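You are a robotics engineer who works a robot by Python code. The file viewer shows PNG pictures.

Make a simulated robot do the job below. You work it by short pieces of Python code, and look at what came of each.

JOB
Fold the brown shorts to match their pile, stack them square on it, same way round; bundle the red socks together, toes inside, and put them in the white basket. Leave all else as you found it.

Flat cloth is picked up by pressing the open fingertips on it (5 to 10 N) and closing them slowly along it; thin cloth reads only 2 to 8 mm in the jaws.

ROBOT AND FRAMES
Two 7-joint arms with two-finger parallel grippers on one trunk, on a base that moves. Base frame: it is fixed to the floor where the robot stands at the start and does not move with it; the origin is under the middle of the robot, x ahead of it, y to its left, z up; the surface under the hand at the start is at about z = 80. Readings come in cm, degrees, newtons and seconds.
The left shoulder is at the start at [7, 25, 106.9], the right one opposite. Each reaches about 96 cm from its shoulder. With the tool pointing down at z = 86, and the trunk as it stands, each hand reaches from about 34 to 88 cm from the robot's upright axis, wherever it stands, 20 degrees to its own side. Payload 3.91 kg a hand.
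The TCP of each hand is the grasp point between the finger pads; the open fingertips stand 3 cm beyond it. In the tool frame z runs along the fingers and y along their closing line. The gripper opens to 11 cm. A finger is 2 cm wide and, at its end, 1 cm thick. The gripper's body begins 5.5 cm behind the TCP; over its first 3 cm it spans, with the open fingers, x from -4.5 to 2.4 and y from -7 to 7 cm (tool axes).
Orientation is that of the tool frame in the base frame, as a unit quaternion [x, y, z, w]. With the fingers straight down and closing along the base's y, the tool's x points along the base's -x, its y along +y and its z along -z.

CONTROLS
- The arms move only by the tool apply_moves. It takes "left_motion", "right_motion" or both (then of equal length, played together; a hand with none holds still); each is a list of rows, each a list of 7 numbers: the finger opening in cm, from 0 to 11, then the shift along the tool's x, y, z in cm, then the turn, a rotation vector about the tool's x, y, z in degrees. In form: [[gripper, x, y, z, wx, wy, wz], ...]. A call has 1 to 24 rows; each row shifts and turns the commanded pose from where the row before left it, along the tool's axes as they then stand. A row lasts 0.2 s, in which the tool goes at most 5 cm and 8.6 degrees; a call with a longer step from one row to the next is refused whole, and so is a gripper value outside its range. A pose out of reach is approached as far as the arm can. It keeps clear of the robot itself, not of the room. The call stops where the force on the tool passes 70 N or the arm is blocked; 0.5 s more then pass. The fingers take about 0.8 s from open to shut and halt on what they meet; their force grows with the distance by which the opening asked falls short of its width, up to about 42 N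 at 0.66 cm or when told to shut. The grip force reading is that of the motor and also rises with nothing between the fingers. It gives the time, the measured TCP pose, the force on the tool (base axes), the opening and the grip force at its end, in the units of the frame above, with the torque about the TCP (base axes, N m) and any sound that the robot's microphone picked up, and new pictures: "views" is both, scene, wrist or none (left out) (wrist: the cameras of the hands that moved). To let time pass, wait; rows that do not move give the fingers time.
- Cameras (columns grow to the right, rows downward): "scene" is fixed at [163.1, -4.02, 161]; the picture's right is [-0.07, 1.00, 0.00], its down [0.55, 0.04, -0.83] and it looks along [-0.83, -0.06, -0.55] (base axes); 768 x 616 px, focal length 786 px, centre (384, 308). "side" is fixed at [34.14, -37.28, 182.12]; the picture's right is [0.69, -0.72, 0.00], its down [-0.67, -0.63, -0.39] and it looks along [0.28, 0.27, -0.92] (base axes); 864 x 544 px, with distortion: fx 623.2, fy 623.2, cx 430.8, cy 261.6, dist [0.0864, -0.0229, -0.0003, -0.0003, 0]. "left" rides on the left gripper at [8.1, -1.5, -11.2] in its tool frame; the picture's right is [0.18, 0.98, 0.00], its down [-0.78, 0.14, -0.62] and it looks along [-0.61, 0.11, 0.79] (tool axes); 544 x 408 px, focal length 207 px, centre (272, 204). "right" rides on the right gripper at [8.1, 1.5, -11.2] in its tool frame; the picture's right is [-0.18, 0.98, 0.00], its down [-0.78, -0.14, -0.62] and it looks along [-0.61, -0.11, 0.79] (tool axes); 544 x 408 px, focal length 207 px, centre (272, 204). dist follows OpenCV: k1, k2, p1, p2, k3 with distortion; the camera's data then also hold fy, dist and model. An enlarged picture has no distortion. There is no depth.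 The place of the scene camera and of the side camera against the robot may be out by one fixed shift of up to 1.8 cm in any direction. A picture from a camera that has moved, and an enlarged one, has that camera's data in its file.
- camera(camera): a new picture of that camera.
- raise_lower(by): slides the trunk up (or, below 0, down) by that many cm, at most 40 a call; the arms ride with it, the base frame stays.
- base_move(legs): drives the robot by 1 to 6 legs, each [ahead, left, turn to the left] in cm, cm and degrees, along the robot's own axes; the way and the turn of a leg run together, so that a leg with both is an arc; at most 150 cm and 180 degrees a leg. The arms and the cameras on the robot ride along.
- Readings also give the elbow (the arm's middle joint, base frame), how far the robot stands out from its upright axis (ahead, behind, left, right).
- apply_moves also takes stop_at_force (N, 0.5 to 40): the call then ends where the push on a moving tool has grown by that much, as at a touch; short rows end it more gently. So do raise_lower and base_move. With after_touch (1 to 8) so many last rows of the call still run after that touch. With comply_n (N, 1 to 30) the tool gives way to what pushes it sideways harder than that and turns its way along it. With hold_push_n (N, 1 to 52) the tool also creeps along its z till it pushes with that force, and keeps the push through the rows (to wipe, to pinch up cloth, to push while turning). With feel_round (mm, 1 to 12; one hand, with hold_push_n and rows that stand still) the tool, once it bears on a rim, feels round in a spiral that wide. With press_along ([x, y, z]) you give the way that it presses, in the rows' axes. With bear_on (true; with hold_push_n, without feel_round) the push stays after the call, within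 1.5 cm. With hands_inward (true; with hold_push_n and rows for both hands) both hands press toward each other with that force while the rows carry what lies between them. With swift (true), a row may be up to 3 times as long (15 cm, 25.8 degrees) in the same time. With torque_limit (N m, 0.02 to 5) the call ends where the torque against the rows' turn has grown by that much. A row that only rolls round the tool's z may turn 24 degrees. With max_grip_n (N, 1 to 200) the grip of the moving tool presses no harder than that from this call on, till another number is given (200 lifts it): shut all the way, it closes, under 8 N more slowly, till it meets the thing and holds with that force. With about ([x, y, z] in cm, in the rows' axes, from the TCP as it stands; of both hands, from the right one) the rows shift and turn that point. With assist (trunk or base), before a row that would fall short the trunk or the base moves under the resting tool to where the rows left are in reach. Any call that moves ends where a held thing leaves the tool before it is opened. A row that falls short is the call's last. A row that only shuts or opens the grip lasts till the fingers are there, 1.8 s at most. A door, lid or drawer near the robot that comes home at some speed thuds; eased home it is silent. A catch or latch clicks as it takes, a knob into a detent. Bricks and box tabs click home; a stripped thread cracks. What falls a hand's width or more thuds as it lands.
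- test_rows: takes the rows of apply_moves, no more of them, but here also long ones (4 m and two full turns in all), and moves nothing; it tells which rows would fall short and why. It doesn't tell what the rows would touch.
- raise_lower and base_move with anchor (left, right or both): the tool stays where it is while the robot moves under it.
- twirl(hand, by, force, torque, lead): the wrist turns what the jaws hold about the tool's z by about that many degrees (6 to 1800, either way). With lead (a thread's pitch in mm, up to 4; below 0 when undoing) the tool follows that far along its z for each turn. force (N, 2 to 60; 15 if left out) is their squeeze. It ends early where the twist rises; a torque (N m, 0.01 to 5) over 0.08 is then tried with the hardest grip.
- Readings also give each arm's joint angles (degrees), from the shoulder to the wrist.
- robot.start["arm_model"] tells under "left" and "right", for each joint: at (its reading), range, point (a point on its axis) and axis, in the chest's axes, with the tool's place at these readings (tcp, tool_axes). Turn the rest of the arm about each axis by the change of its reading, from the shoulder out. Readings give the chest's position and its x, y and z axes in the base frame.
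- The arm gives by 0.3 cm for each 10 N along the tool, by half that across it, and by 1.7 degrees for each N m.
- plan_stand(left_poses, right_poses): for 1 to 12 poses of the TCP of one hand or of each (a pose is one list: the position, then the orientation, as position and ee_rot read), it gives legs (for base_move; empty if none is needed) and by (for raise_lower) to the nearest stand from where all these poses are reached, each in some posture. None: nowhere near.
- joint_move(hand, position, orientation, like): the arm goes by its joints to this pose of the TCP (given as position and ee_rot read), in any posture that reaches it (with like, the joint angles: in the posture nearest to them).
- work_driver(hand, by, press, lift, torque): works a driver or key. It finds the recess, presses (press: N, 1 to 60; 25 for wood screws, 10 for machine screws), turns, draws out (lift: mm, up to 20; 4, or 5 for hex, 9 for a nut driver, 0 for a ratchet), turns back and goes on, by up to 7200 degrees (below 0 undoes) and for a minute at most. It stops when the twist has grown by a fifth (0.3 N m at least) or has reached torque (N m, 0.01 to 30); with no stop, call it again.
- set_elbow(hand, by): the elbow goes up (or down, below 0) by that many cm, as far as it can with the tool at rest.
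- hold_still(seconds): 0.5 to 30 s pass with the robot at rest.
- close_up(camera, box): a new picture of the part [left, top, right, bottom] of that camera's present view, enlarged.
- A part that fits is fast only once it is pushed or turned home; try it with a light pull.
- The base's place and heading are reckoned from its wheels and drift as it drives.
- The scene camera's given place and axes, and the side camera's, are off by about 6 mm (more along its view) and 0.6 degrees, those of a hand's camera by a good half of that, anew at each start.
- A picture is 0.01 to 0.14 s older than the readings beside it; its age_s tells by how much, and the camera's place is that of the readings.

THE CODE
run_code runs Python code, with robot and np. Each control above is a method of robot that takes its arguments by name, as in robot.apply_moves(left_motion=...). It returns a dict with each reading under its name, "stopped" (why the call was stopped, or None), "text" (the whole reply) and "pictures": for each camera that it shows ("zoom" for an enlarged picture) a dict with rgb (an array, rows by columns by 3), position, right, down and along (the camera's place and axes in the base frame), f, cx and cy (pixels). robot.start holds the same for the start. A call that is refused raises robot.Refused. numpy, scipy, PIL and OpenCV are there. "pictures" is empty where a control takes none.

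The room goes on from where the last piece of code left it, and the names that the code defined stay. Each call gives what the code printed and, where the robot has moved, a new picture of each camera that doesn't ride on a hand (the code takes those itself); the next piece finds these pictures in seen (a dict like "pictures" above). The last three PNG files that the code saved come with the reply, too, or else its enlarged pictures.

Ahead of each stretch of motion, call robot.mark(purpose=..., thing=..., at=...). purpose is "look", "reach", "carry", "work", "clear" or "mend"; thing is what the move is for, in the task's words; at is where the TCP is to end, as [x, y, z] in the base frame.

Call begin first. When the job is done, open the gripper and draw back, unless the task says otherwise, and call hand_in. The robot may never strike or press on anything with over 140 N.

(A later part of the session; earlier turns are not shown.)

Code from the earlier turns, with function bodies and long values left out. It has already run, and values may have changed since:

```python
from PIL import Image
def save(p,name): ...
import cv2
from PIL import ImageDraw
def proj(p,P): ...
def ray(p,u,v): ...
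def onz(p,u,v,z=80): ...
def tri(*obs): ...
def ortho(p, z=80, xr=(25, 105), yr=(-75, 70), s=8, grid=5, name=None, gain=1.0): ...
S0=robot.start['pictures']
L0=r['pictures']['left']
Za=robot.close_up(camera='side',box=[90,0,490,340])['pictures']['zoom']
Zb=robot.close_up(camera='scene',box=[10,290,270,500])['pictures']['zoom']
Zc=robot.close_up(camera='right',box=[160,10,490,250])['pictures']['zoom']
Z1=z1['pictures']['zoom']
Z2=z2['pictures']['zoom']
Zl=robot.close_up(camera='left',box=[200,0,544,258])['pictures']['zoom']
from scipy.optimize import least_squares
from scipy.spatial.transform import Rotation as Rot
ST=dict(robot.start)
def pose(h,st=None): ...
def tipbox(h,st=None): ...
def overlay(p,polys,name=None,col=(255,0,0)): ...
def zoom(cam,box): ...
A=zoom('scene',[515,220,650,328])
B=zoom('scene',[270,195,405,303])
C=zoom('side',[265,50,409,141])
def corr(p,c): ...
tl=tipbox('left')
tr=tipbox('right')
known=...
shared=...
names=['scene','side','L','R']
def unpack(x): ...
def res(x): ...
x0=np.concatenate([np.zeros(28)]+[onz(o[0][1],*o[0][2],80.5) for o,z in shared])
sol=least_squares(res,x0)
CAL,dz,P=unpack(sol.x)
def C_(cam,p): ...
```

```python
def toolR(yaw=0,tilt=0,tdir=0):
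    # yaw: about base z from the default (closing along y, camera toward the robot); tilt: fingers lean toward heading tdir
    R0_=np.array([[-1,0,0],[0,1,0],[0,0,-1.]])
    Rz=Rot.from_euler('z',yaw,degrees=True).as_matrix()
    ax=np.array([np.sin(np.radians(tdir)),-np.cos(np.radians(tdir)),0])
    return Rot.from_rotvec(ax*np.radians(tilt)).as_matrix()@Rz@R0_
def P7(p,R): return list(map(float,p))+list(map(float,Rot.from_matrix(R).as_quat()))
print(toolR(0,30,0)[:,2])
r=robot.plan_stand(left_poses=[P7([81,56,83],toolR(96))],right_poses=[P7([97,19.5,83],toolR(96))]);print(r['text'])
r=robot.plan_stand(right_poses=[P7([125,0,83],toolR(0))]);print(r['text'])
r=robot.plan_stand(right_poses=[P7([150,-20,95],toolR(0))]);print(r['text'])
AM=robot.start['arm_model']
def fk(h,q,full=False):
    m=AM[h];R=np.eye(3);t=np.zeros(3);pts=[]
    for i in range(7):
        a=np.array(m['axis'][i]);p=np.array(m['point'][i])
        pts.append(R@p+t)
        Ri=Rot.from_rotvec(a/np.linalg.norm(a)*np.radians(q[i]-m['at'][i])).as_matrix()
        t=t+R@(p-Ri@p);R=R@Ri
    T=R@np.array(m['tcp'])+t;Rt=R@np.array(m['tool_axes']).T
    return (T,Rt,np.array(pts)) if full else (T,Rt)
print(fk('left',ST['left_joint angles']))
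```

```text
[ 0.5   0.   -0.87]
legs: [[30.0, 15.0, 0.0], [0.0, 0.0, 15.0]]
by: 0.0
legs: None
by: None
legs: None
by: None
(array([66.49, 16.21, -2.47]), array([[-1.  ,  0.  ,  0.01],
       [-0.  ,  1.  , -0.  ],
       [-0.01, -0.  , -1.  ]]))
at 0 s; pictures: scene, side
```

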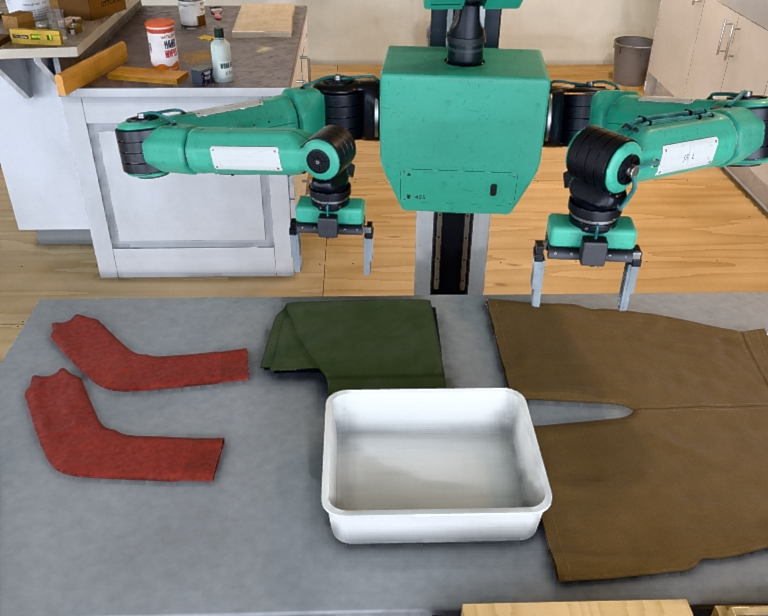

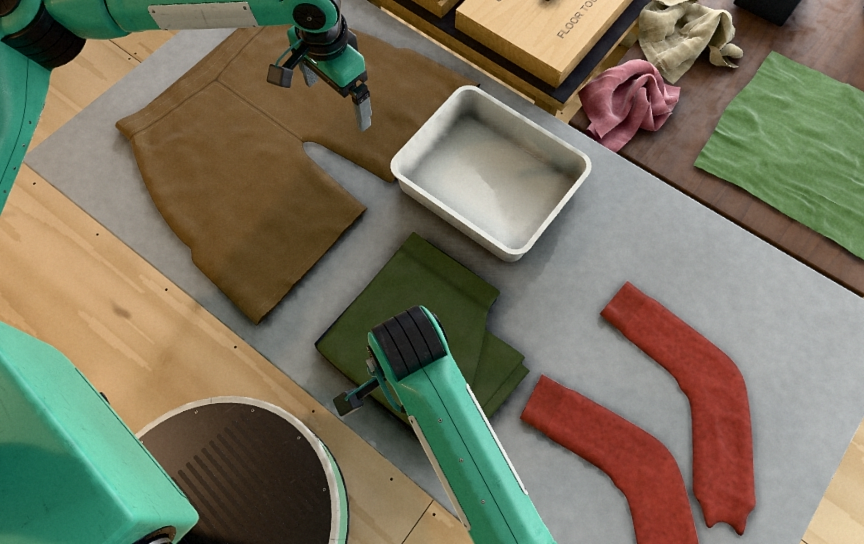

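```python
for p in ([105,0,100],[112,0,100],[120,0,100],[130,0,100],[150,0,100],[0,120,100],[0,135,100],[0,160,100],[-125,0,100],[-150,0,100],[105,62,100],[105,-75,100]):
    a=np.degrees(np.arctan2(p[1],p[0]))
    r=robot.plan_stand(right_poses=[P7(p,toolR(a))]);print(p,r['text'].replace('\n',' '))
print(onz(S0['scene'],100,278,0),onz(S0['scene'],295,276,0))
```

```text
[105, 0, 100] legs: [[30.0, 0.0, 0.0], [0.0, 0.0, 30.0]] by: 0.0
[112, 0, 100] legs: [[30.0, 15.0, 0.0], [0.0, 0.0, 30.0]] by: 10.0
[120, 0, 100] legs: [[30.0, 15.0, 0.0], [0.0, 0.0, 30.0]] by: 10.0
[130, 0, 100] legs: None by: None
[150, 0, 100] legs: [[120.0, 90.0, 0.0]] by: 10.0
[0, 120, 100] legs: [[-30.0, 97.5, 0.0]] by: 0.0
[0, 135, 100] legs: [[-30.0, 112.5, 0.0]] by: 0.0
[0, 160, 100] legs: [[-22.5, 120.0, 0.0], [0.0, 0.0, 30.0]] by: 0.0
[-125, 0, 100] legs: [[-75.0, 22.5, 0.0]] by: 0.0
[-150, 0, 100] legs: [[-97.5, 22.5, 0.0]] by: 0.0
[105, 62, 100] legs: [[45.0, 97.5, 0.0]] by: 0.0
[105, -75, 100] legs: [[37.5, -30.0, 0.0], [0.0, 0.0, 15.0]] by: 0.0
[ -92.01 -133.89    0.  ] [-98.93 -57.79   0.  ]
at 0 s; pictures: scene, side
```

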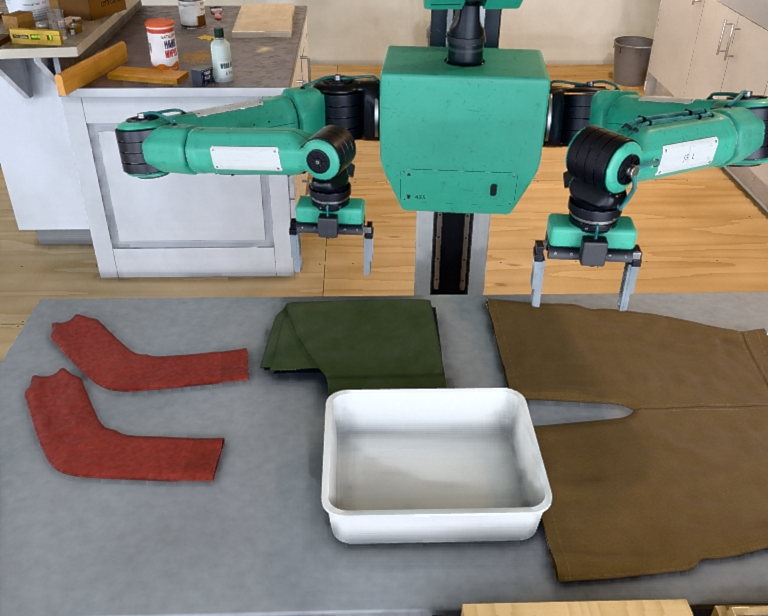

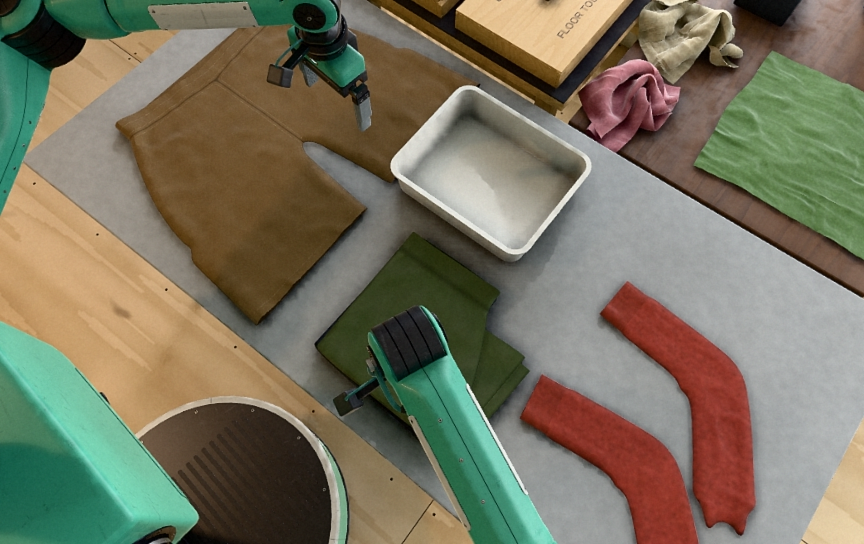

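```python
free=set()
for x in (78,85,92):
    for y in (35,45,55,65):
        r=robot.plan_stand(left_poses=[P7([x,y+25,100],toolR(0))],right_poses=[P7([x,y-25,100],toolR(0))])
        print(x,y,r['text'].replace('\n',' '))
def chestT(bx,by,hd,zc):
    return np.array([bx,by,zc]),Rot.from_euler('z',hd,degrees=True).as_matrix()
def ik(h,p,R,stand,q0=None):
    c,Rc=chestT(*stand);pl=Rc.T@(np.array(p)-c)-np.array([0.44,0,0]);Rl=Rc.T@R
    m=AM[h];rg=np.array(m['range']);q0=np.array(m['at'] if q0 is None else q0,float)
    def f(q):
        T,Rt=fk(h,q);return np.concatenate([T-pl,np.degrees(Rot.from_matrix(Rt@Rl.T).as_rotvec())*0.5,(q-q0)*0.002])
    s=least_squares(f,np.clip(q0,rg[:,0]+3.1,rg[:,1]-3.1),bounds=(rg[:,0]+3,rg[:,1]-3))
    return s.x,np.abs(s.fun[:6]).max()
th=np.radians(6);e1=np.array([np.cos(th),np.sin(th),0]);e2=np.array([-np.sin(th),np.cos(th),0]);ez=np.array([0,0,1.])
O=np.array([62.86,50.84,0])
def WV(w,v,z): return O+w*e1+v*e2+z*ez
for stand in [(12,22,15,106.9),(14,22,12,106.9),(15,22,15,106.9)]:
    print(stand,ik('right',WV(28.5,-38.5,83),toolR(96),stand),ik('left',WV(17,2.5,83),toolR(-84),stand))
```

```text
78 35 legs: [[15.0, 15.0, 0.0]] by: 0.0
78 45 legs: [[22.5, 15.0, 0.0]] by: 0.0
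78 55 legs: [[22.5, 22.5, 0.0]] by: 0.0
78 65 legs: [[30.0, 22.5, 0.0]] by: 0.0
85 35 legs: [[22.5, 15.0, 0.0]] by: 0.0
85 45 legs: [[22.5, 22.5, 0.0]] by: 0.0
85 55 legs: [[30.0, 22.5, 0.0]] by: 0.0
85 65 legs: [[30.0, 22.5, 0.0]] by: 10.0
92 35 legs: [[30.0, 15.0, 0.0]] by: 0.0
92 45 legs: [[30.0, 22.5, 0.0]] by: 0.0
92 55 legs: [[30.0, 22.5, 0.0]] by: 20.0
92 65 legs: [[37.5, 97.5, 0.0]] by: 0.0
(12, 22, 15, 106.9) (array([ 112.54,   26.2 , -144.  ,   92.08, -105.95,   39.07, -169.  ]), np.float64(14.98454794990127)) (array([ 90.31,  20.84, -99.45,  62.94,  94.68, -82.02, -57.25]), np.float64(0.0009622484233062778))
(14, 22, 12, 106.9) (array([ 113.07,   22.31, -144.  ,   92.89, -104.69,   38.12, -169.  ]), np.float64(14.705472400515026)) (array([  91.1 ,   28.68, -100.1 ,   72.58,   93.97,  -81.36,  -52.48]), np.float64(0.0008111914594965519))
(15, 22, 15, 106.9) (array([ 113.95,   26.7 , -144.  ,   95.8 , -104.63,   40.61, -169.  ]), np.float64(13.82911337835916)) (array([ 90.94,  25.16, -99.88,  71.62,  93.98, -81.47, -52.91]), np.float64(0.0008146640102656781))
at 0 s; pictures: scene, side
```

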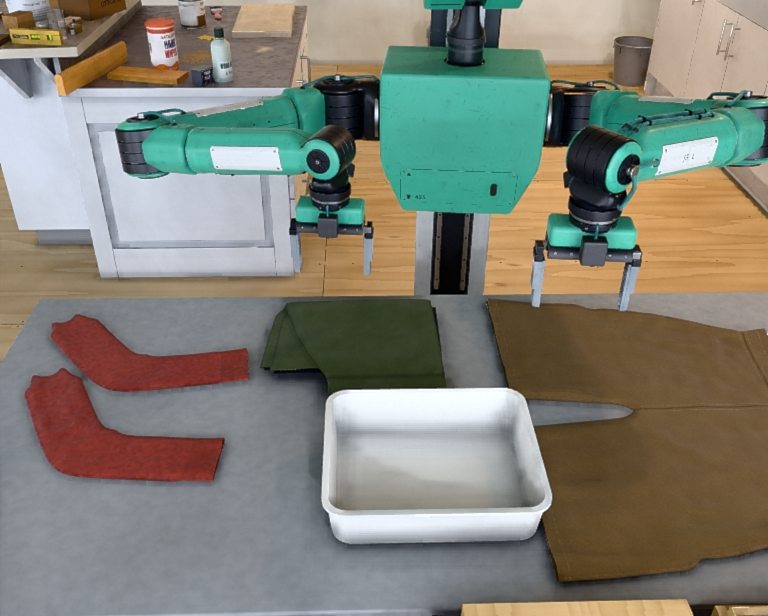

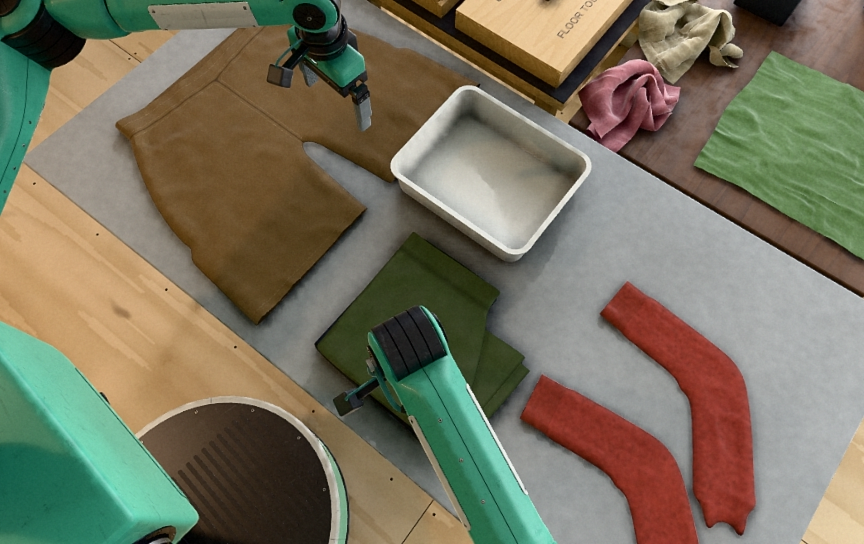

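```python
def upd(r):
    for k,v in r.items():
        if k not in ('pictures','text'):ST[k]=v
    return r
def brief(r=None):
    s=ST
    for h in ('left','right'):
        p,R=pose(h);print(h,'tip',p+3*R[:,2],'z-ax',R[:,2],'x-ax',R[:,0],'F',s[h+'_force'],'open',s[h+'_opening'],'gf',s[h+'_finger_force'],'q',s[h+'_joint angles'])
    print('base',s['robot x, y, heading'],'chest',s['chest position'],'t',s['time_s'],'stopped',s['stopped'])
def leg_to(x,y,hd):
    bx,by,bh=ST['robot x, y, heading'];dth=np.radians(hd-bh);a=np.radians(bh)+dth/2
    d=np.array([x-bx,y-by]);k=np.sinc(dth/2/np.pi)
    return [float((np.cos(a)*d[0]+np.sin(a)*d[1])/k),float((-np.sin(a)*d[0]+np.cos(a)*d[1])/k),float(hd-bh)]
print(ik('right',WV(28.5,-38.5,83),toolR(-84),(14,21,12,106.9)))
robot.mark(purpose='reach',thing='far side seam of the brown shorts',at=[95,15.5,84])
r=upd(robot.base_move(legs=[leg_to(14,21,12)]));print(r['text']);brief()
```

```text
(array([ 84.72,  21.71, -87.37,  49.82, -94.06,  87.54, -55.91]), np.float64(0.0010331419865110547))
time_s: 2.2
left_position: [76.46, 51.91, 103.74]
left_ee_rot: [-0.107, 0.994, -0.001, 0.001]
left_force: [0.1, 0.2, -0.1]
left_moment: [-0.03, 0.01, 0.01]
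left_opening: 11.0
left_finger_force: 0.1
left_joint angles: [108.2, 28.9, -95.1, 77.5, 104.6, -96.8, 48.9]
left_elbow: [45.3, 72.11, 118.0]
right_position: [62.6, 9.83, 94.0]
right_ee_rot: [-0.109, 0.994, -0.003, -0.001]
right_force: [0.1, -0.2, 0.0]
right_moment: [0.03, 0.0, -0.01]
right_opening: 11.0
right_finger_force: 0.0
right_joint angles: [91.5, 54.3, -80.7, 126.8, -83.0, 98.2, -107.2]
right_elbow: [57.2, -26.48, 107.91]
trunk travel left (down, up): [-50.4, 43.6]
robot x, y, heading: [13.98, 21.99, 12.3]
stands out: [73.0, 29.0, 50.0, 63.0]
chest position: [14.49, 21.87, 106.87]
chest axes: [[0.9773, 0.212, -0.0045], [-0.212, 0.9773, -0.0001], [0.0044, 0.001, 1.0]]
left tip [ 76.47  51.9  100.74] z-ax [ 0. -0. -1.] x-ax [-0.98 -0.21 -0.  ] F [0.1, 0.2, -0.1] open 11.0 gf 0.1 q [108.2, 28.9, -95.1, 77.5, 104.6, -96.8, 48.9]
right tip [62.6   9.81 91.  ] z-ax [-0.   -0.01 -1.  ] x-ax [-0.98 -0.22  0.  ] F [0.1, -0.2, 0.0] open 11.0 gf 0.0 q [91.5, 54.3, -80.7, 126.8, -83.0, 98.2, -107.2]
base [13.98, 21.99, 12.3] chest [14.49, 21.87, 106.87] t 2.2 stopped None
at 2 s; pictures: scene, side
```

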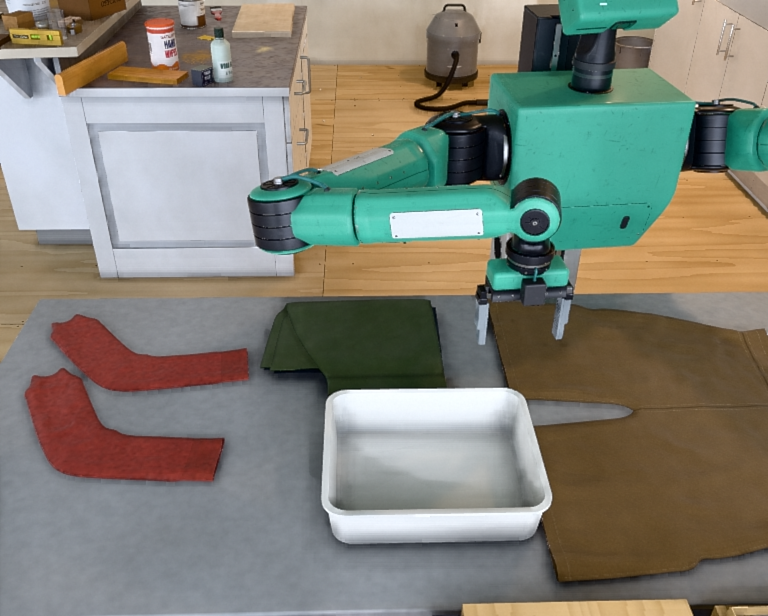

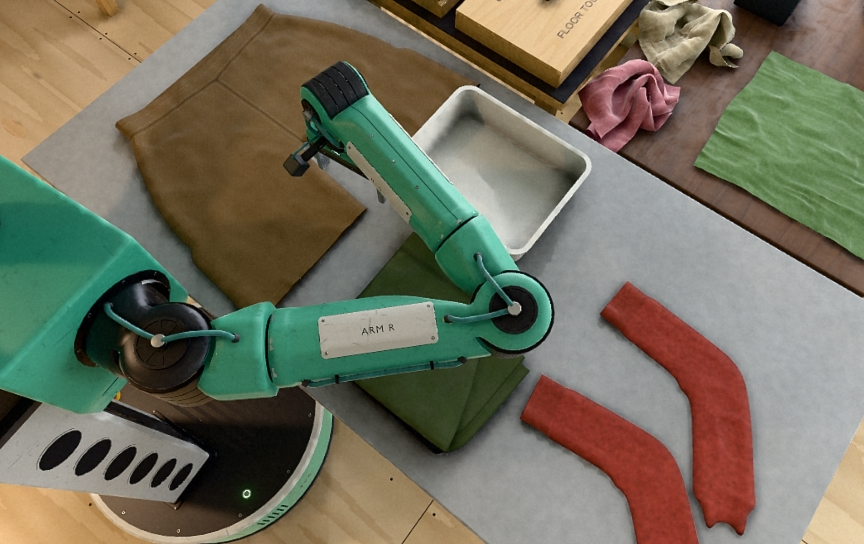

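```python
def cam(c): return robot.camera(camera=c)['pictures'][c]
def zc(c,box): return C_(c,zoom(c,box))
def orthoWV(p,z=80.3,wr=(-36,36),vr=(-55,12),s=10,name=None,grid=5):
    ws=wr[1]-np.arange(int((wr[1]-wr[0])*s))/s; vs=vr[1]-np.arange(int((vr[1]-vr[0])*s))/s
    V,W=np.meshgrid(vs,ws)
    X=O+W[...,None]*e1+V[...,None]*e2+z*ez
    uv=proj(p,X).astype(np.float32)
    I=Image.fromarray(cv2.remap(np.asarray(p['rgb']).astype(np.uint8),uv[...,0],uv[...,1],cv2.INTER_CUBIC));D=ImageDraw.Draw(I,'RGBA')
    for x in range(int(np.ceil(wr[0]/grid))*grid,int(wr[1])+1,grid):
        r=(wr[1]-x)*s;D.line([(0,r),(I.size[0],r)],fill=(255,255,255,80 if x%(2*grid)==0 else 35));D.text((2,r-10),str(x),fill=(255,255,0,255))
    for y in range(int(np.ceil(vr[0]/grid))*grid,int(vr[1])+1,grid):
        c=(vr[1]-y)*s;D.line([(c,0),(c,I.size[1])],fill=(255,255,255,80 if y%(2*grid)==0 else 35));D.text((c+2,2),str(y),fill=(255,255,0,255))
    if name:I.save(name)
    return I
def toWV(P): d=np.asarray(P)-O; return np.array([d@e1,d@e2,d[2]])
def hcat(*I,name=None):
    H=max(i.size[1] for i in I);J=Image.new('RGB',(sum(i.size[0] for i in I),H));x=0
    for i in I:J.paste(i,(x,0));x+=i.size[0]
    if name:J.save(name)
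    return J
Sa=zc('side',[90,0,490,340]);Lc=corr(cam('left'),CAL['L'])
hcat(orthoWV(Sa),orthoWV(Lc),name='a.png')
overlay(zc('scene',[460,255,595,363]),tipbox('right'),'b.png')
save(Lc,'c.png')
```

```text
at 2 s; pictures: a.png, b.png, c.png
```

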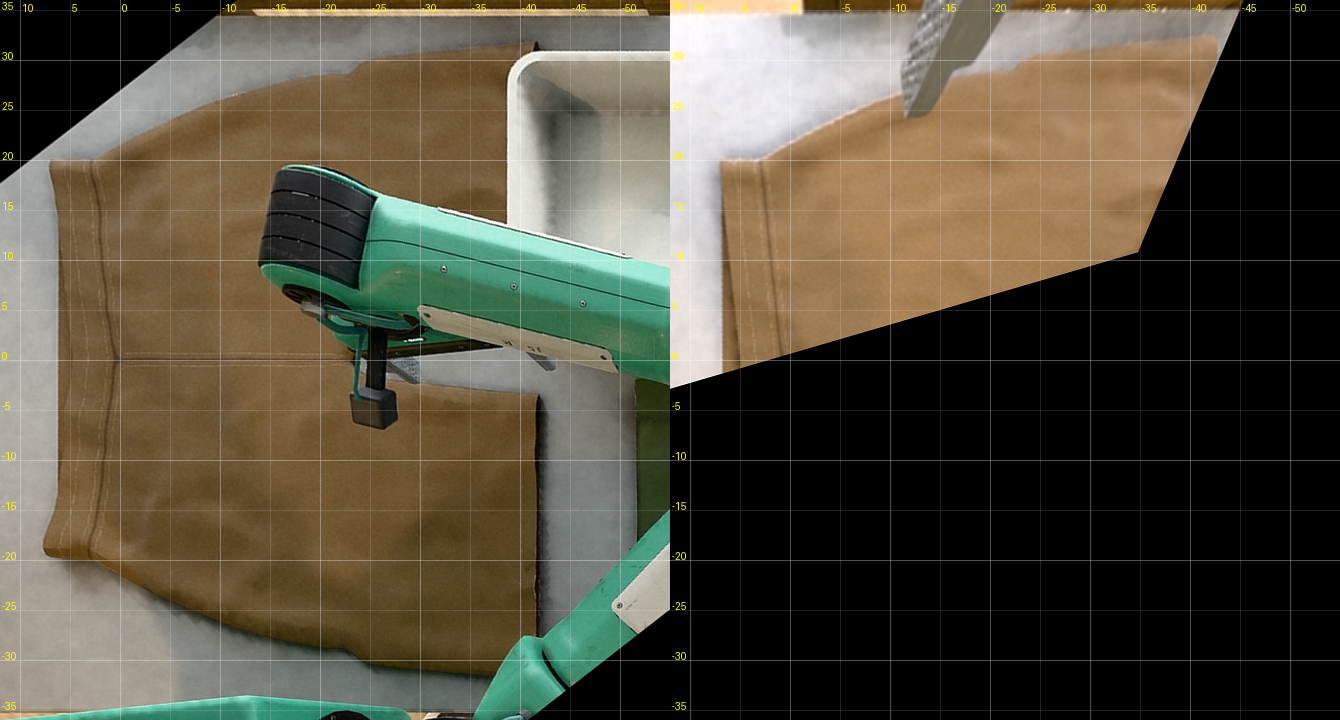

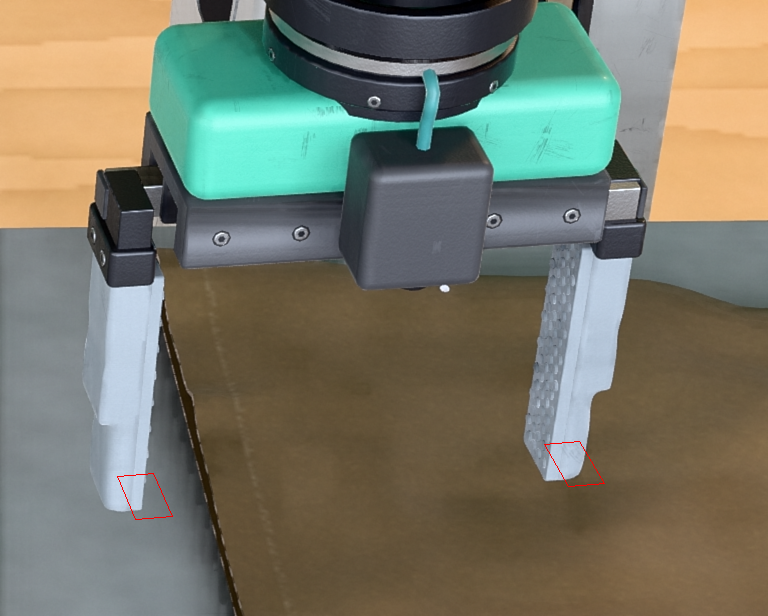

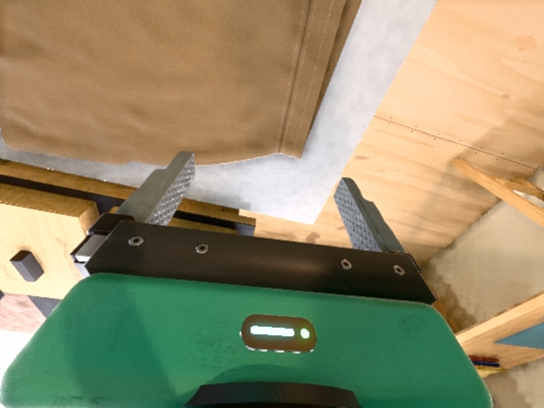

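```python
from scipy.spatial.transform import Slerp
from scipy.interpolate import CubicSpline, PchipInterpolator
def rows_from(h,wps,start=None):
    p,R=start or pose(h);out=[]
    for q,Rq,g in wps:
        out.append([float(g)]+list(map(float,R.T@(q-p)))+list(map(float,np.degrees(Rot.from_matrix(R.T@Rq).as_rotvec()))));p,R=q,Rq
    return out
def ease(n,a=0.25):
    t=np.linspace(0,1,n*20+1);v=np.minimum(1,np.minimum(t/a+0.15,(1-t)/a+0.15));s=np.concatenate([[0],np.cumsum((v[1:]+v[:-1])/2)]);s/=s[-1]
    return s[20::20]
def tip(h): p,R=pose(h);return p+3*R[:,2]
def bez(P,t):
    P=[np.asarray(p,float) for p in P]
    while len(P)>1:P=[a*(1-t)+b*t for a,b in zip(P[:-1],P[1:])]
    return P[0]
def go(h,tipP,R1,g,n,via=(),rot_end=1.0,g0=None,Rmid=None):
    # flowing path of the fingertips' middle; via are Bezier control points
    p,R=pose(h);t0=p+3*R[:,2];g0=ST[h+'_opening'] if g0 is None else g0
    sl=Slerp([0,1],Rot.from_matrix([R,R1])) if Rmid is None else Slerp([0,.5,1],Rot.from_matrix([R,Rmid,R1]))
    tt=np.linspace(0,1,200);PP=np.array([bez([t0,*via,tipP],t) for t in tt]);L=np.concatenate([[0],np.cumsum(np.linalg.norm(np.diff(PP,axis=0),axis=1))])+tt*1e-6
    out=[]
    for s in ease(n):
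        q=np.array([np.interp(s*L[-1],L,PP[:,k]) for k in range(3)]);Rq=sl(min(1,s/rot_end)).as_matrix()
        out.append((q-3*Rq[:,2],Rq,float(np.clip(g0+(g-g0)*min(1,s*1.5),0,11))))
    return out
def mx(rows): a=np.array(rows);return round(np.linalg.norm(a[:,1:4],axis=1).max(),2),round(np.linalg.norm(a[:,4:],axis=1).max(),2)
def play(L=None,R=None,test=False,**kw):
    a={}
    if L is not None:a['left_motion']=rows_from('left',L)
    if R is not None:a['right_motion']=rows_from('right',R)
    if test:
        print({k:mx(v) for k,v in a.items()});r=robot.test_rows(**a);print(r['text']);return r
    r=upd(robot.apply_moves(**a,**kw));brief();return r
RQ=toolR(-84)
tA=WV(19.9-1.2,3.5,83.5);tB=WV(31.4-1.2,-38.3+0.4,83.5)
Lw=go('left',tA,RQ,4,16,via=[tA+[0,0,8]],rot_end=0.95)
Rw=go('right',tB,RQ,4,16,via=[np.array([72,17,93.]),tB+[0,1,11]],rot_end=0.95)
print(np.array([w[0] for w in Rw]))
r=play(Lw,Rw,test=True)
```

```text
[[63.27 10.31 94.14]
 [64.6  11.13 94.38]
 [66.68 12.17 94.69]
 [69.42 13.24 95.01]
 [72.3  14.12 95.24]
 [75.23 14.83 95.38]
 [78.2  15.41 95.4 ]
 [81.18 15.87 95.29]
 [84.16 16.23 95.02]
 [87.14 16.5  94.55]
 [90.05 16.67 93.78]
 [92.82 16.72 92.6 ]
 [95.17 16.66 90.81]
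 [96.42 16.51 88.85]
 [96.81 16.38 87.33]
 [96.86 16.3  86.5 ]]
{'left_motion': (np.float64(1.42), np.float64(7.73)), 'right_motion': (np.float64(3.02), np.float64(7.75))}
every row is in reach
at 2 s; pictures: scene, side
```

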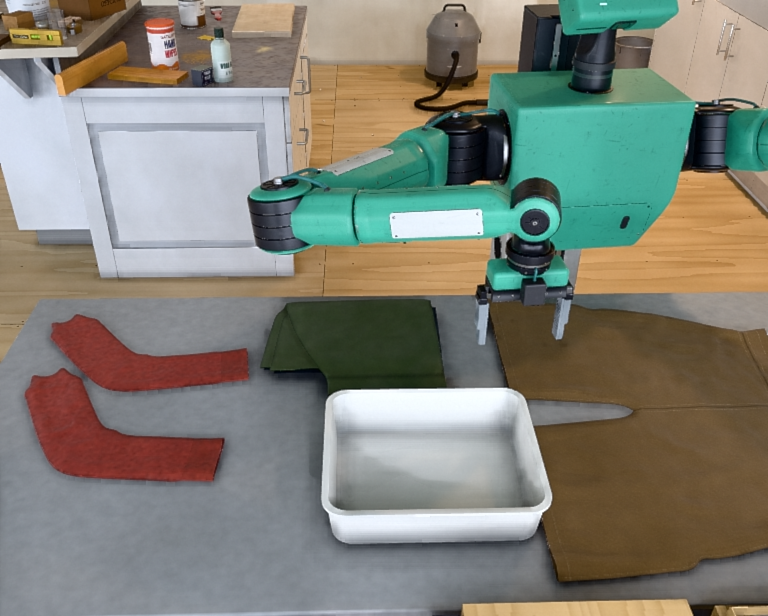

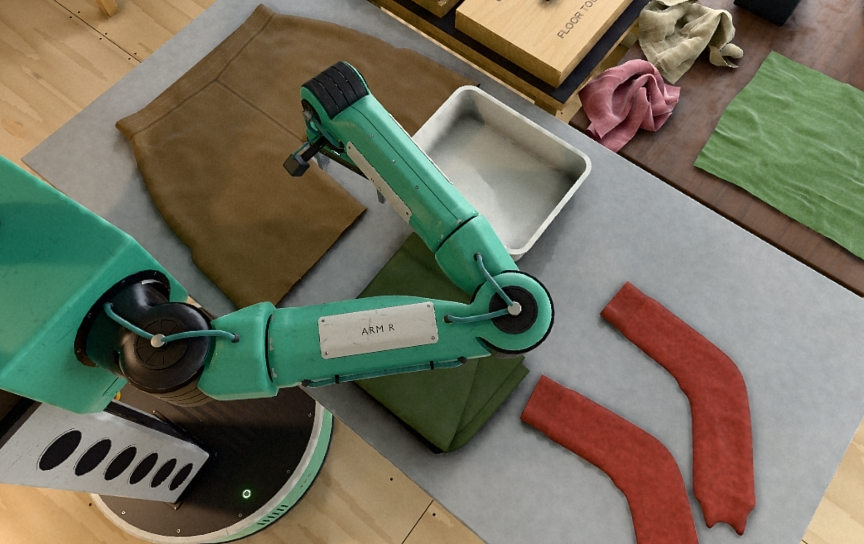

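```python
robot.mark(purpose='reach',thing='far corners of the brown shorts',at=list(map(float,tB+[0,0,0])))
r=play(Lw,Rw)
def wrist(h,box=(150,60,400,248)):
    return zoom(h,box)
wl=wrist('left');wr_=wrist('right')
hcat(overlay(wl,tipbox('left')),overlay(wr_,tipbox('right')),name='a.png')
hcat(orthoWV(wl,wr=(10,28),vr=(-4,12),s=30,grid=1),orthoWV(wr_,wr=(20,38),vr=(-46,-30),s=30,grid=1),name='b.png')
overlay(zc('scene',[510,490,668,616]),tipbox('right'),'c.png')
```

```text
left tip [80.95 56.26 83.65] z-ax [ 0.  0. -1.] x-ax [-0.1   0.99  0.  ] F [0.0, 0.1, 0.0] open 4.11 gf 0.0 q [92.2, 28.7, -95.3, 70.2, 92.8, -86.4, -54.8]
right tip [96.74 16.25 83.59] z-ax [ 0.  0. -1.] x-ax [-0.11  0.99 -0.  ] F [0.2, 0.0, 0.2] open 4.16 gf 0.0 q [88.1, 21.0, -86.7, 47.4, -93.3, 90.3, -57.6]
base [13.98, 21.99, 12.3] chest [14.57, 21.89, 106.85] t 6.6 stopped None
at 7 s; pictures: scene, side, a.png, b.png, c.png
```

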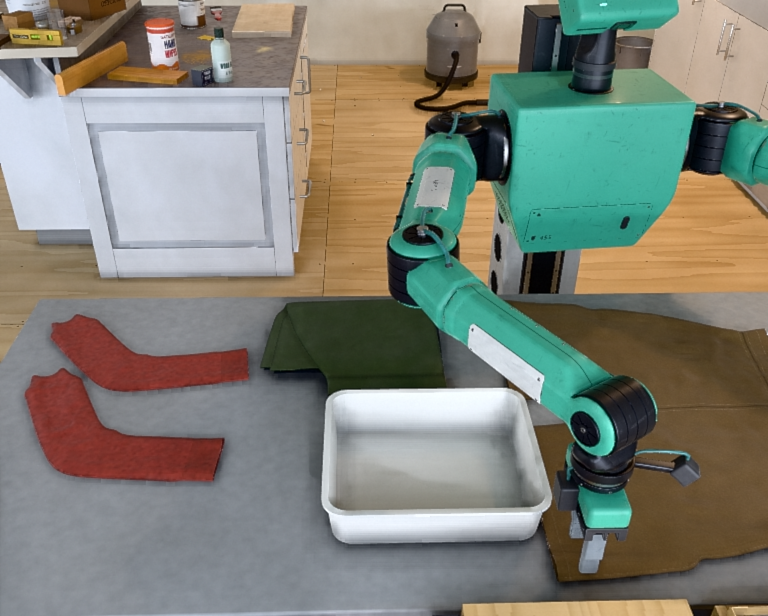

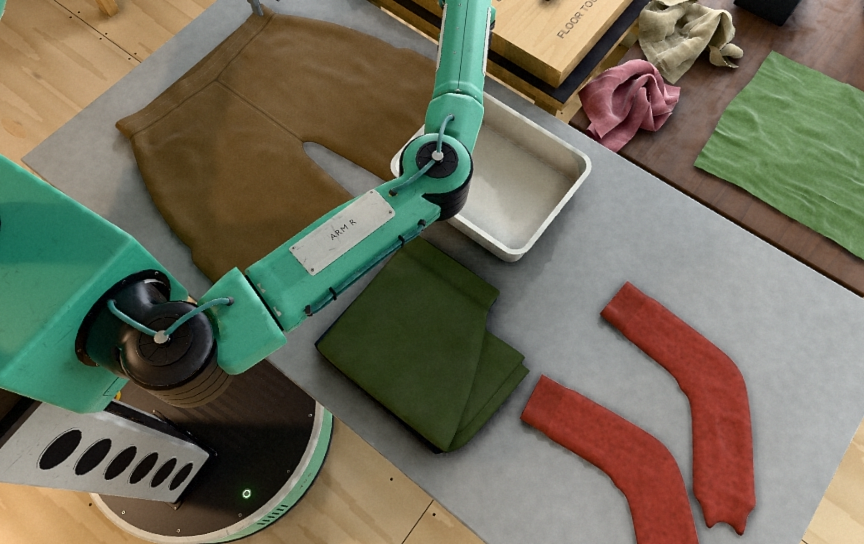

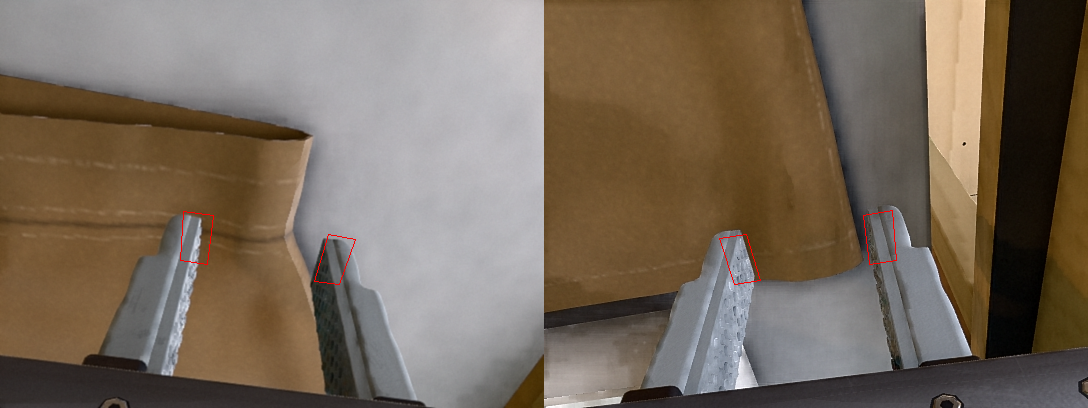

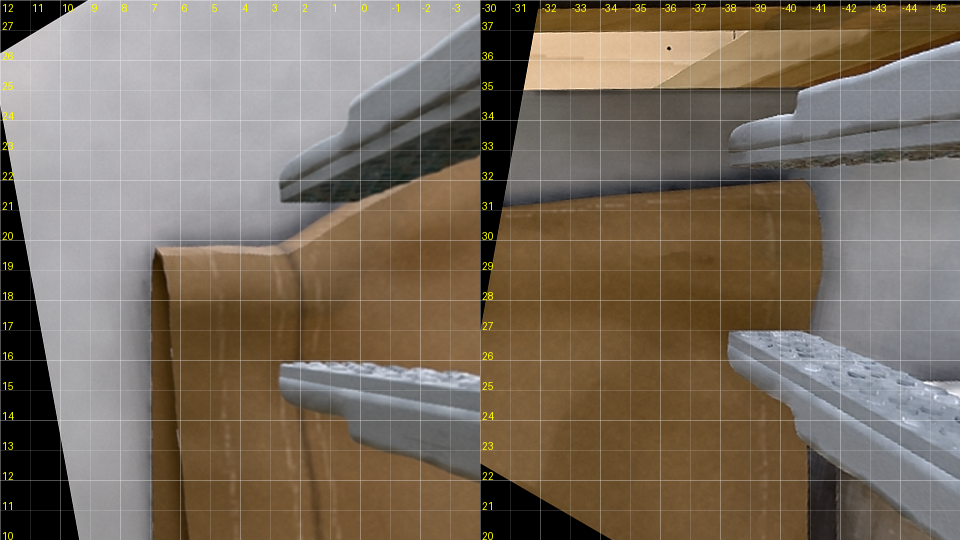

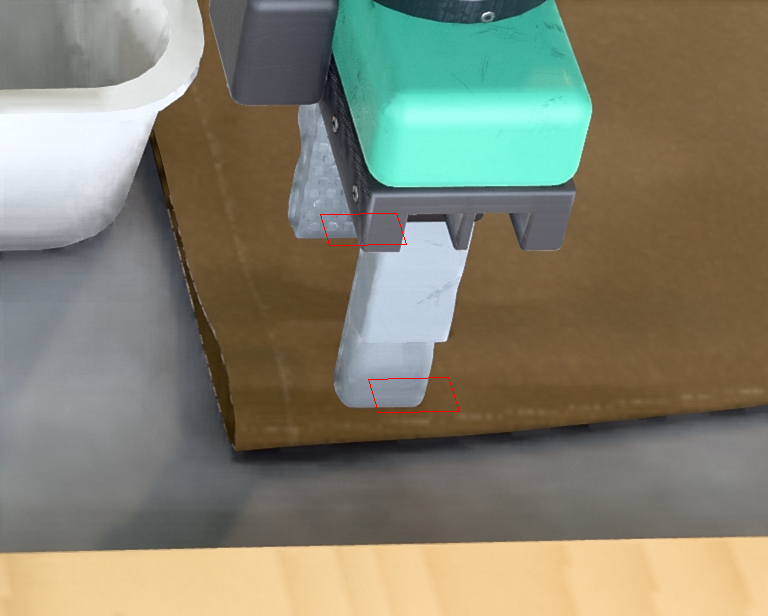

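```python
gA=WV(18.45,4.2,81.0);gB=WV(30.35,-38.3,81.0)
robot.mark(purpose='reach',thing='far corners of the brown shorts',at=list(map(float,gB+[0,0,2.2])))
r=play(go('left',gA,RQ,4,4),go('right',gB,RQ,4,4))
def pinch_rows(h,g0,sweep,nstill=5,n=10,nend=3):
    # sweep: base-frame shift of the TCP while the jaws close
    p,R=pose(h);d=R.T@np.asarray(sweep,float)/n;d[2]=0
    return [[g0,0,0,0,0,0,0]]*nstill+[[float(max(0,g0*(1-(i+1)/n))),*map(float,d),0,0,0] for i in range(n)]+[[0,0,0,0,0,0,0]]*nend
r=upd(robot.apply_moves(left_motion=pinch_rows('left',4,-1.7*e1),right_motion=pinch_rows('right',4,-1.7*e1),hold_push_n=7));print(r['text']);brief()
wl=wrist('left');wr_=wrist('right')
hcat(overlay(wl,[]),overlay(wr_,[]),name='a.png')
save(zoom('scene',[510,490,668,616]),'c.png')
print(toWV(tip('left')),toWV(tip('right')))
```

```text
left tip [80.76 56.95 81.  ] z-ax [-0.01  0.   -1.  ] x-ax [-0.1   0.99  0.  ] F [0.1, -0.2, 0.0] open 4.11 gf 0.0 q [90.4, 28.9, -96.5, 69.6, 92.4, -84.4, -55.7]
right tip [97.02 15.89 81.03] z-ax [ 0.  0. -1.] x-ax [-0.11  0.99 -0.  ] F [0.0, -0.4, 0.2] open 4.16 gf 0.1 q [86.1, 20.8, -87.1, 46.2, -93.8, 88.2, -58.5]
base [13.98, 21.99, 12.3] chest [14.59, 21.89, 107.03] t 7.9 stopped None
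time_s: 11.6
left_position: [79.16, 56.71, 83.43]
left_ee_rot: [0.668, 0.744, -0.002, 0.004]
left_force: [2.1, -0.9, 6.8]
left_mean force: [2.08, -0.81, 6.94]
left_moment: [-0.06, -0.02, 0.0]
left_opening: 0.78
left_finger_force: 29.6
left_joint angles: [89.6, 31.3, -96.0, 74.1, 91.5, -83.3, -53.4]
left_elbow: [45.99, 73.7, 106.6]
right_position: [95.36, 15.87, 83.13]
right_ee_rot: [0.67, 0.743, 0.0, 0.001]
right_force: [1.8, 0.5, 7.1]
right_mean force: [1.7, 0.65, 6.69]
right_moment: [0.06, 0.01, 0.03]
right_opening: 0.26
right_finger_force: 30.4
right_joint angles: [85.2, 23.3, -87.4, 52.1, -94.2, 87.6, -54.9]
right_elbow: [65.71, -6.89, 103.98]
left joints allow a turn about the tool's z of: [110.0, -220.0]
right joints allow a turn about the tool's z of: [230.0, -110.0]
trunk travel left (down, up): [-50.4, 43.6]
robot x, y, heading: [13.98, 21.99, 12.3]
stands out: [84.0, 29.0, 52.0, 46.0]
chest position: [14.45, 21.84, 107.03]
chest axes: [[0.9774, 0.2116, -0.0039], [-0.2116, 0.9774, 0.0], [0.0038, 0.0009, 1.0]]
left tip [79.17 56.69 80.43] z-ax [ 0.   -0.01 -1.  ] x-ax [-0.11  0.99 -0.01] F [2.1, -0.9, 6.8] open 0.78 gf 29.6 q [89.6, 31.3, -96.0, 74.1, 91.5, -83.3, -53.4]
right tip [95.36 15.87 80.13] z-ax [ 0. -0. -1.] x-ax [-0.1   0.99 -0.  ] F [1.8, 0.5, 7.1] open 0.26 gf 30.4 q [85.2, 23.3, -87.4, 52.1, -94.2, 87.6, -54.9]
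base [13.98, 21.99, 12.3] chest [14.45, 21.84, 107.03] t 11.6 stopped None
[16.83  4.11 80.43] [ 28.67 -38.18  80.13]
at 12 s; pictures: scene, side, a.png, c.png
```

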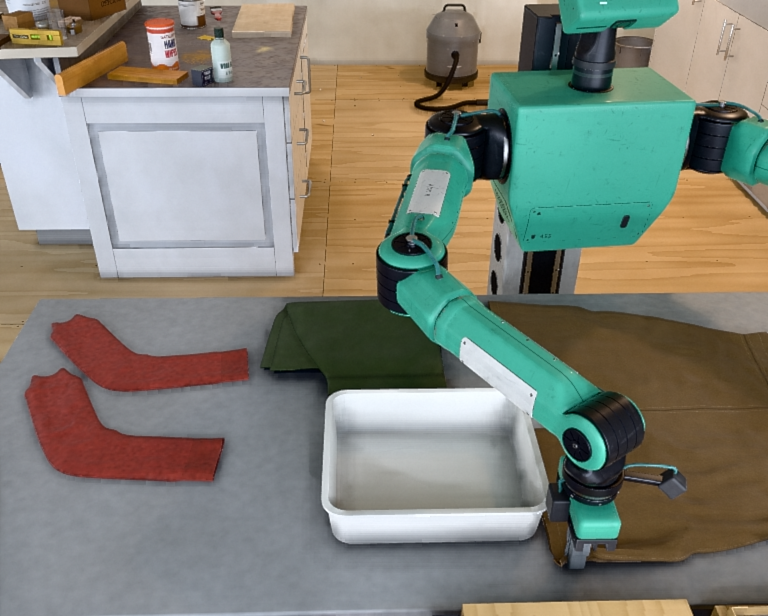

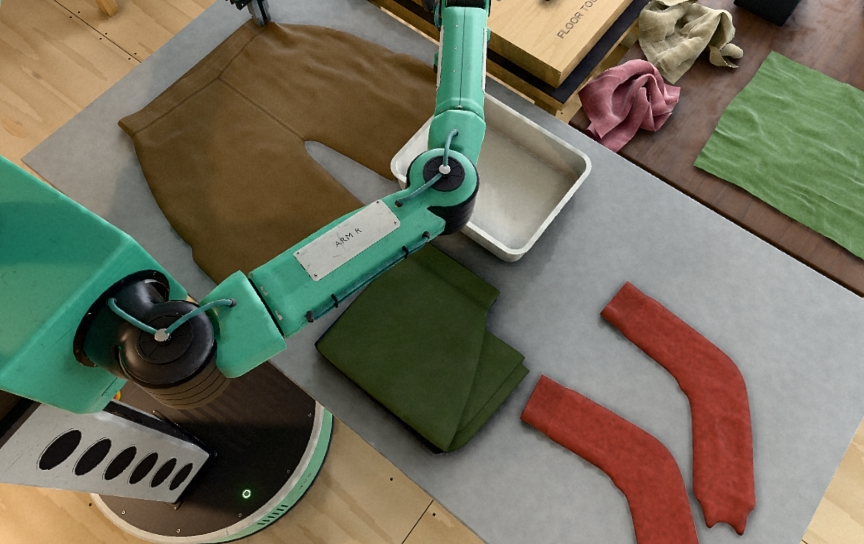

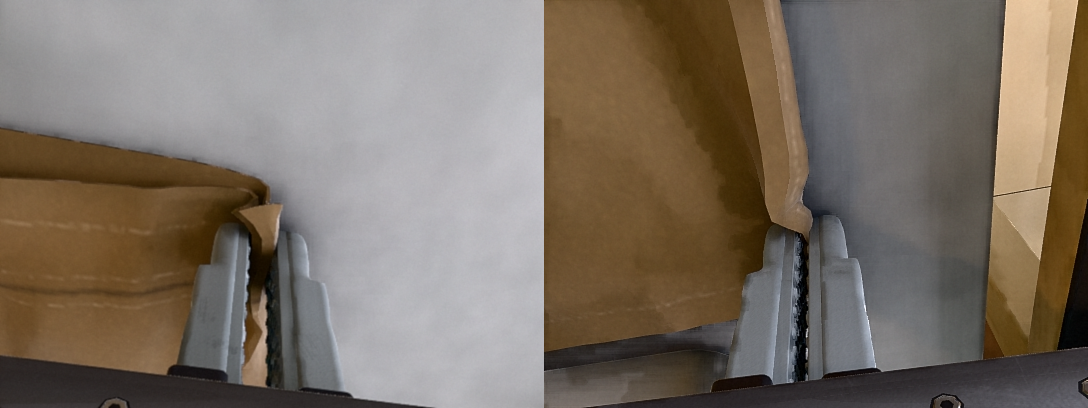

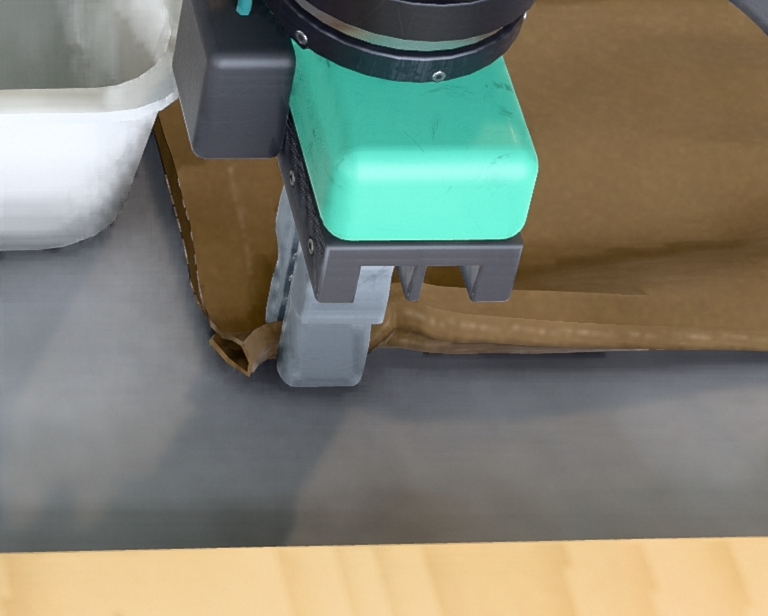

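```python
def margin(h,q): rg=np.array(AM[h]['range']);return np.minimum(q-rg[:,0],rg[:,1]-q).min()
def chk(h,tp,R,stand,q0=None):
    q,e=ik(h,tp-3*R[:,2],R,stand,q0 if q0 is not None else ST[h+'_joint angles'])
    T,Rt,P=fk(h,q,True)
    return f"{h[0]} err {e:.1f} marg {margin(h,q):.0f} q {np.round(q).astype(int).tolist()} wrist {np.round(P[5]).astype(int).tolist()} elb {np.round(P[3]).astype(int).tolist()}",q
for stand in [(-4,22,12,107),(-4,22,0,107),(0,21,-10,107),(0,21,-10,115),(-8,20,6,107)]:
    print(stand)
    for h,tp in (('left',WV(-16,4,81)),('right',WV(-27.7,-38.2,81))):
        s,q=chk(h,tp,toolR(-84,40,6),stand);print('  end1',s)
    for v,tl_ in ((3,0),(-45,35)):
        print('  cross',v,chk('left',WV(-3,v,81),toolR(-174,tl_,96),stand)[0]);print('  cross',v,chk('right',WV(-16.5,v,81),toolR(6,tl_,96),stand)[0])
```

```text
(-4, 22, 12, 107)
  end1 l err 0.0 marg 14 q [76, 55, -91, 130, 37, -74, -13] wrist [41, 21, -9] elb [30, 57, -6]
  end1 r err 6.0 marg 3 q [112, 32, -137, 141, -138, 76, 39] wrist [33, -16, -11] elb [39, -45, 12]
  cross 3 l err 0.0 marg 31 q [90, 30, -96, 78, 91, -84, -138] wrist [68, 18, -4] elb [42, 44, 0]
  cross 3 r err 0.0 marg 14 q [85, -9, -90, 70, -94, 89, -95] wrist [55, 19, -4] elb [46, -17, -3]
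  cross -45 l err 12.4 marg 3 q [83, -20, -90, 54, 68, -103, -116] wrist [55, -26, -5] elb [43, 9, -4]
  cross -45 r err 0.0 marg 28 q [69, 74, -79, 113, -71, 61, -144] wrist [49, -41, -8] elb [19, -63, -4]
(-4, 22, 0, 107)
  end1 l err 0.0 marg 6 q [77, 73, -95, 138, 34, -73, -7] wrist [36, 30, -9] elb [20, 63, -3]
  end1 r err 2.2 marg 3 q [90, 36, -111, 141, -144, 88, 17] wrist [31, -12, -10] elb [40, -47, -1]
  cross 3 l err 0.0 marg 31 q [90, 49, -97, 91, 90, -84, -133] wrist [63, 32, -4] elb [34, 54, 0]
  cross 3 r err 2.0 marg 3 q [84, -20, -90, 64, -96, 87, -102] wrist [49, 27, -4] elb [43, -9, -3]
  cross -45 l err 5.7 marg 3 q [83, -20, -90, 39, 68, -110, -119] wrist [64, -21, -6] elb [43, 9, -4]
  cross -45 r err 0.0 marg 30 q [66, 54, -71, 104, -76, 70, -142] wrist [56, -30, -8] elb [30, -56, -9]
(0, 21, -10, 107)
  end1 l err 3.9 marg 3 q [70, 93, -93, 141, 35, -63, -10] wrist [31, 39, -10] elb [7, 65, 0]
  end1 r err 1.1 marg 3 q [81, 25, -104, 141, -146, 94, 12] wrist [28, -7, -9] elb [43, -40, -6]
  cross 3 l err 0.0 marg 31 q [91, 71, -98, 107, 89, -84, -128] wrist [53, 42, -4] elb [22, 62, 0]
  cross 3 r err 7.7 marg 3 q [82, -20, -90, 77, -98, 81, -99] wrist [40, 28, -4] elb [43, -9, -5]
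  cross -45 l err 0.0 marg 3 q [87, -19, -107, 31, 87, -112, -117] wrist [69, -16, -8] elb [44, 10, -2]
  cross -45 r err 0.0 marg 32 q [67, 42, -72, 104, -80, 73, -140] wrist [56, -20, -8] elb [36, -50, -12]
(0, 21, -10, 115)
  end1 l err 0.9 marg 3 q [67, 88, -108, 141, 11, -64, 6] wrist [27, 36, -18] elb [10, 65, -2]
  end1 r err 0.0 marg 3 q [75, 26, -114, 138, -161, 90, 15] wrist [27, -8, -17] elb [42, -41, -10]
  cross 3 l err 0.0 marg 40 q [85, 69, -103, 104, 84, -74, -128] wrist [53, 42, -12] elb [23, 62, -2]
  cross 3 r err 7.7 marg 3 q [69, -20, -90, 75, -111, 82, -101] wrist [40, 28, -12] elb [41, -9, -13]
  cross -45 l err 0.3 marg 3 q [76, -20, -91, 26, 64, -110, -119] wrist [69, -16, -16] elb [42, 9, -9]
  cross -45 r err 0.0 marg 27 q [62, 41, -77, 100, -83, 66, -145] wrist [56, -20, -16] elb [35, -50, -14]
(-8, 20, 6, 107)
  end1 l err 0.0 marg 17 q [77, 63, -92, 127, 39, -69, -15] wrist [43, 27, -9] elb [26, 60, -4]
  end1 r err 1.0 marg 3 q [78, 44, -98, 141, -147, 93, 9] wrist [33, -14, -9] elb [36, -51, -6]
  cross 3 l err 0.0 marg 30 q [89, 36, -96, 74, 91, -84, -142] wrist [70, 26, -4] elb [40, 47, 0]
  cross 3 r err 0.7 marg 3 q [85, -20, -90, 52, -94, 88, -108] wrist [56, 25, -4] elb [43, -9, -3]
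  cross -45 l err 8.9 marg 3 q [84, -20, -90, 42, 66, -104, -122] wrist [62, -22, -6] elb [43, 9, -4]
  cross -45 r err 0.0 marg 29 q [66, 57, -71, 102, -75, 69, -143] wrist [57, -34, -8] elb [28, -58, -9]
at 12 s; pictures: none, as the robot has not moved
```

```python
def arc(s,p=1.5):
    # s 0..1 along a rounded quarter: returns (across, up), both 0..1
    a=np.radians(90*s);c,n=np.cos(a),np.sin(a);k=(abs(c)**p+abs(n)**p)**(-1/p);return c*k,n*k
def wp(tp,R,g): return (np.asarray(tp,float)-3*R[:,2],R,g)
a0=toWV(tip('left'));b0=toWV(tip('right'))
Lw=[];Rw=[]
for s in ease(16):
    c,n=arc(s,1.55);R=toolR(-84,15*s,6)
    Lw.append(wp(WV(a0[0]*c,a0[1],a0[2]+15.0*n),R,0));Rw.append(wp(WV(b0[0]*c,b0[1],b0[2]+26.8*n),R,0))
r=play(Lw,Rw,test=True)
robot.mark(purpose='work',thing='fold the brown shorts lengthwise',at=list(map(float,Rw[-1][0])))
if 'every row' in r['text']:
    r=play(Lw,Rw)
    hcat(overlay(cam('left'),[]),overlay(cam('right'),[]),name='a.png')
```

```text
{'left_motion': (np.float64(1.94), np.float64(1.14)), 'right_motion': (np.float64(3.3), np.float64(1.14))}
every row is in reach
left tip [62.41 54.98 95.2 ] z-ax [ 0.25  0.03 -0.97] x-ax [-0.1   0.99  0.  ] F [0.1, -0.6, -0.3] open 0.78 gf 28.8 q [103.6, 53.1, -90.3, 119.2, 89.2, -87.9, -30.1]
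right tip [ 66.84  12.7  106.66] z-ax [ 0.25  0.02 -0.97] x-ax [-0.11  0.99 -0.  ] F [0.1, 0.2, -0.6] open 0.26 gf 29.0 q [111.0, 47.8, -79.2, 118.8, -79.4, 102.9, -11.7]
base [13.98, 21.99, 12.3] chest [14.39, 21.84, 106.85] t 15.3 stopped None
at 16 s; pictures: scene, side, a.png
```

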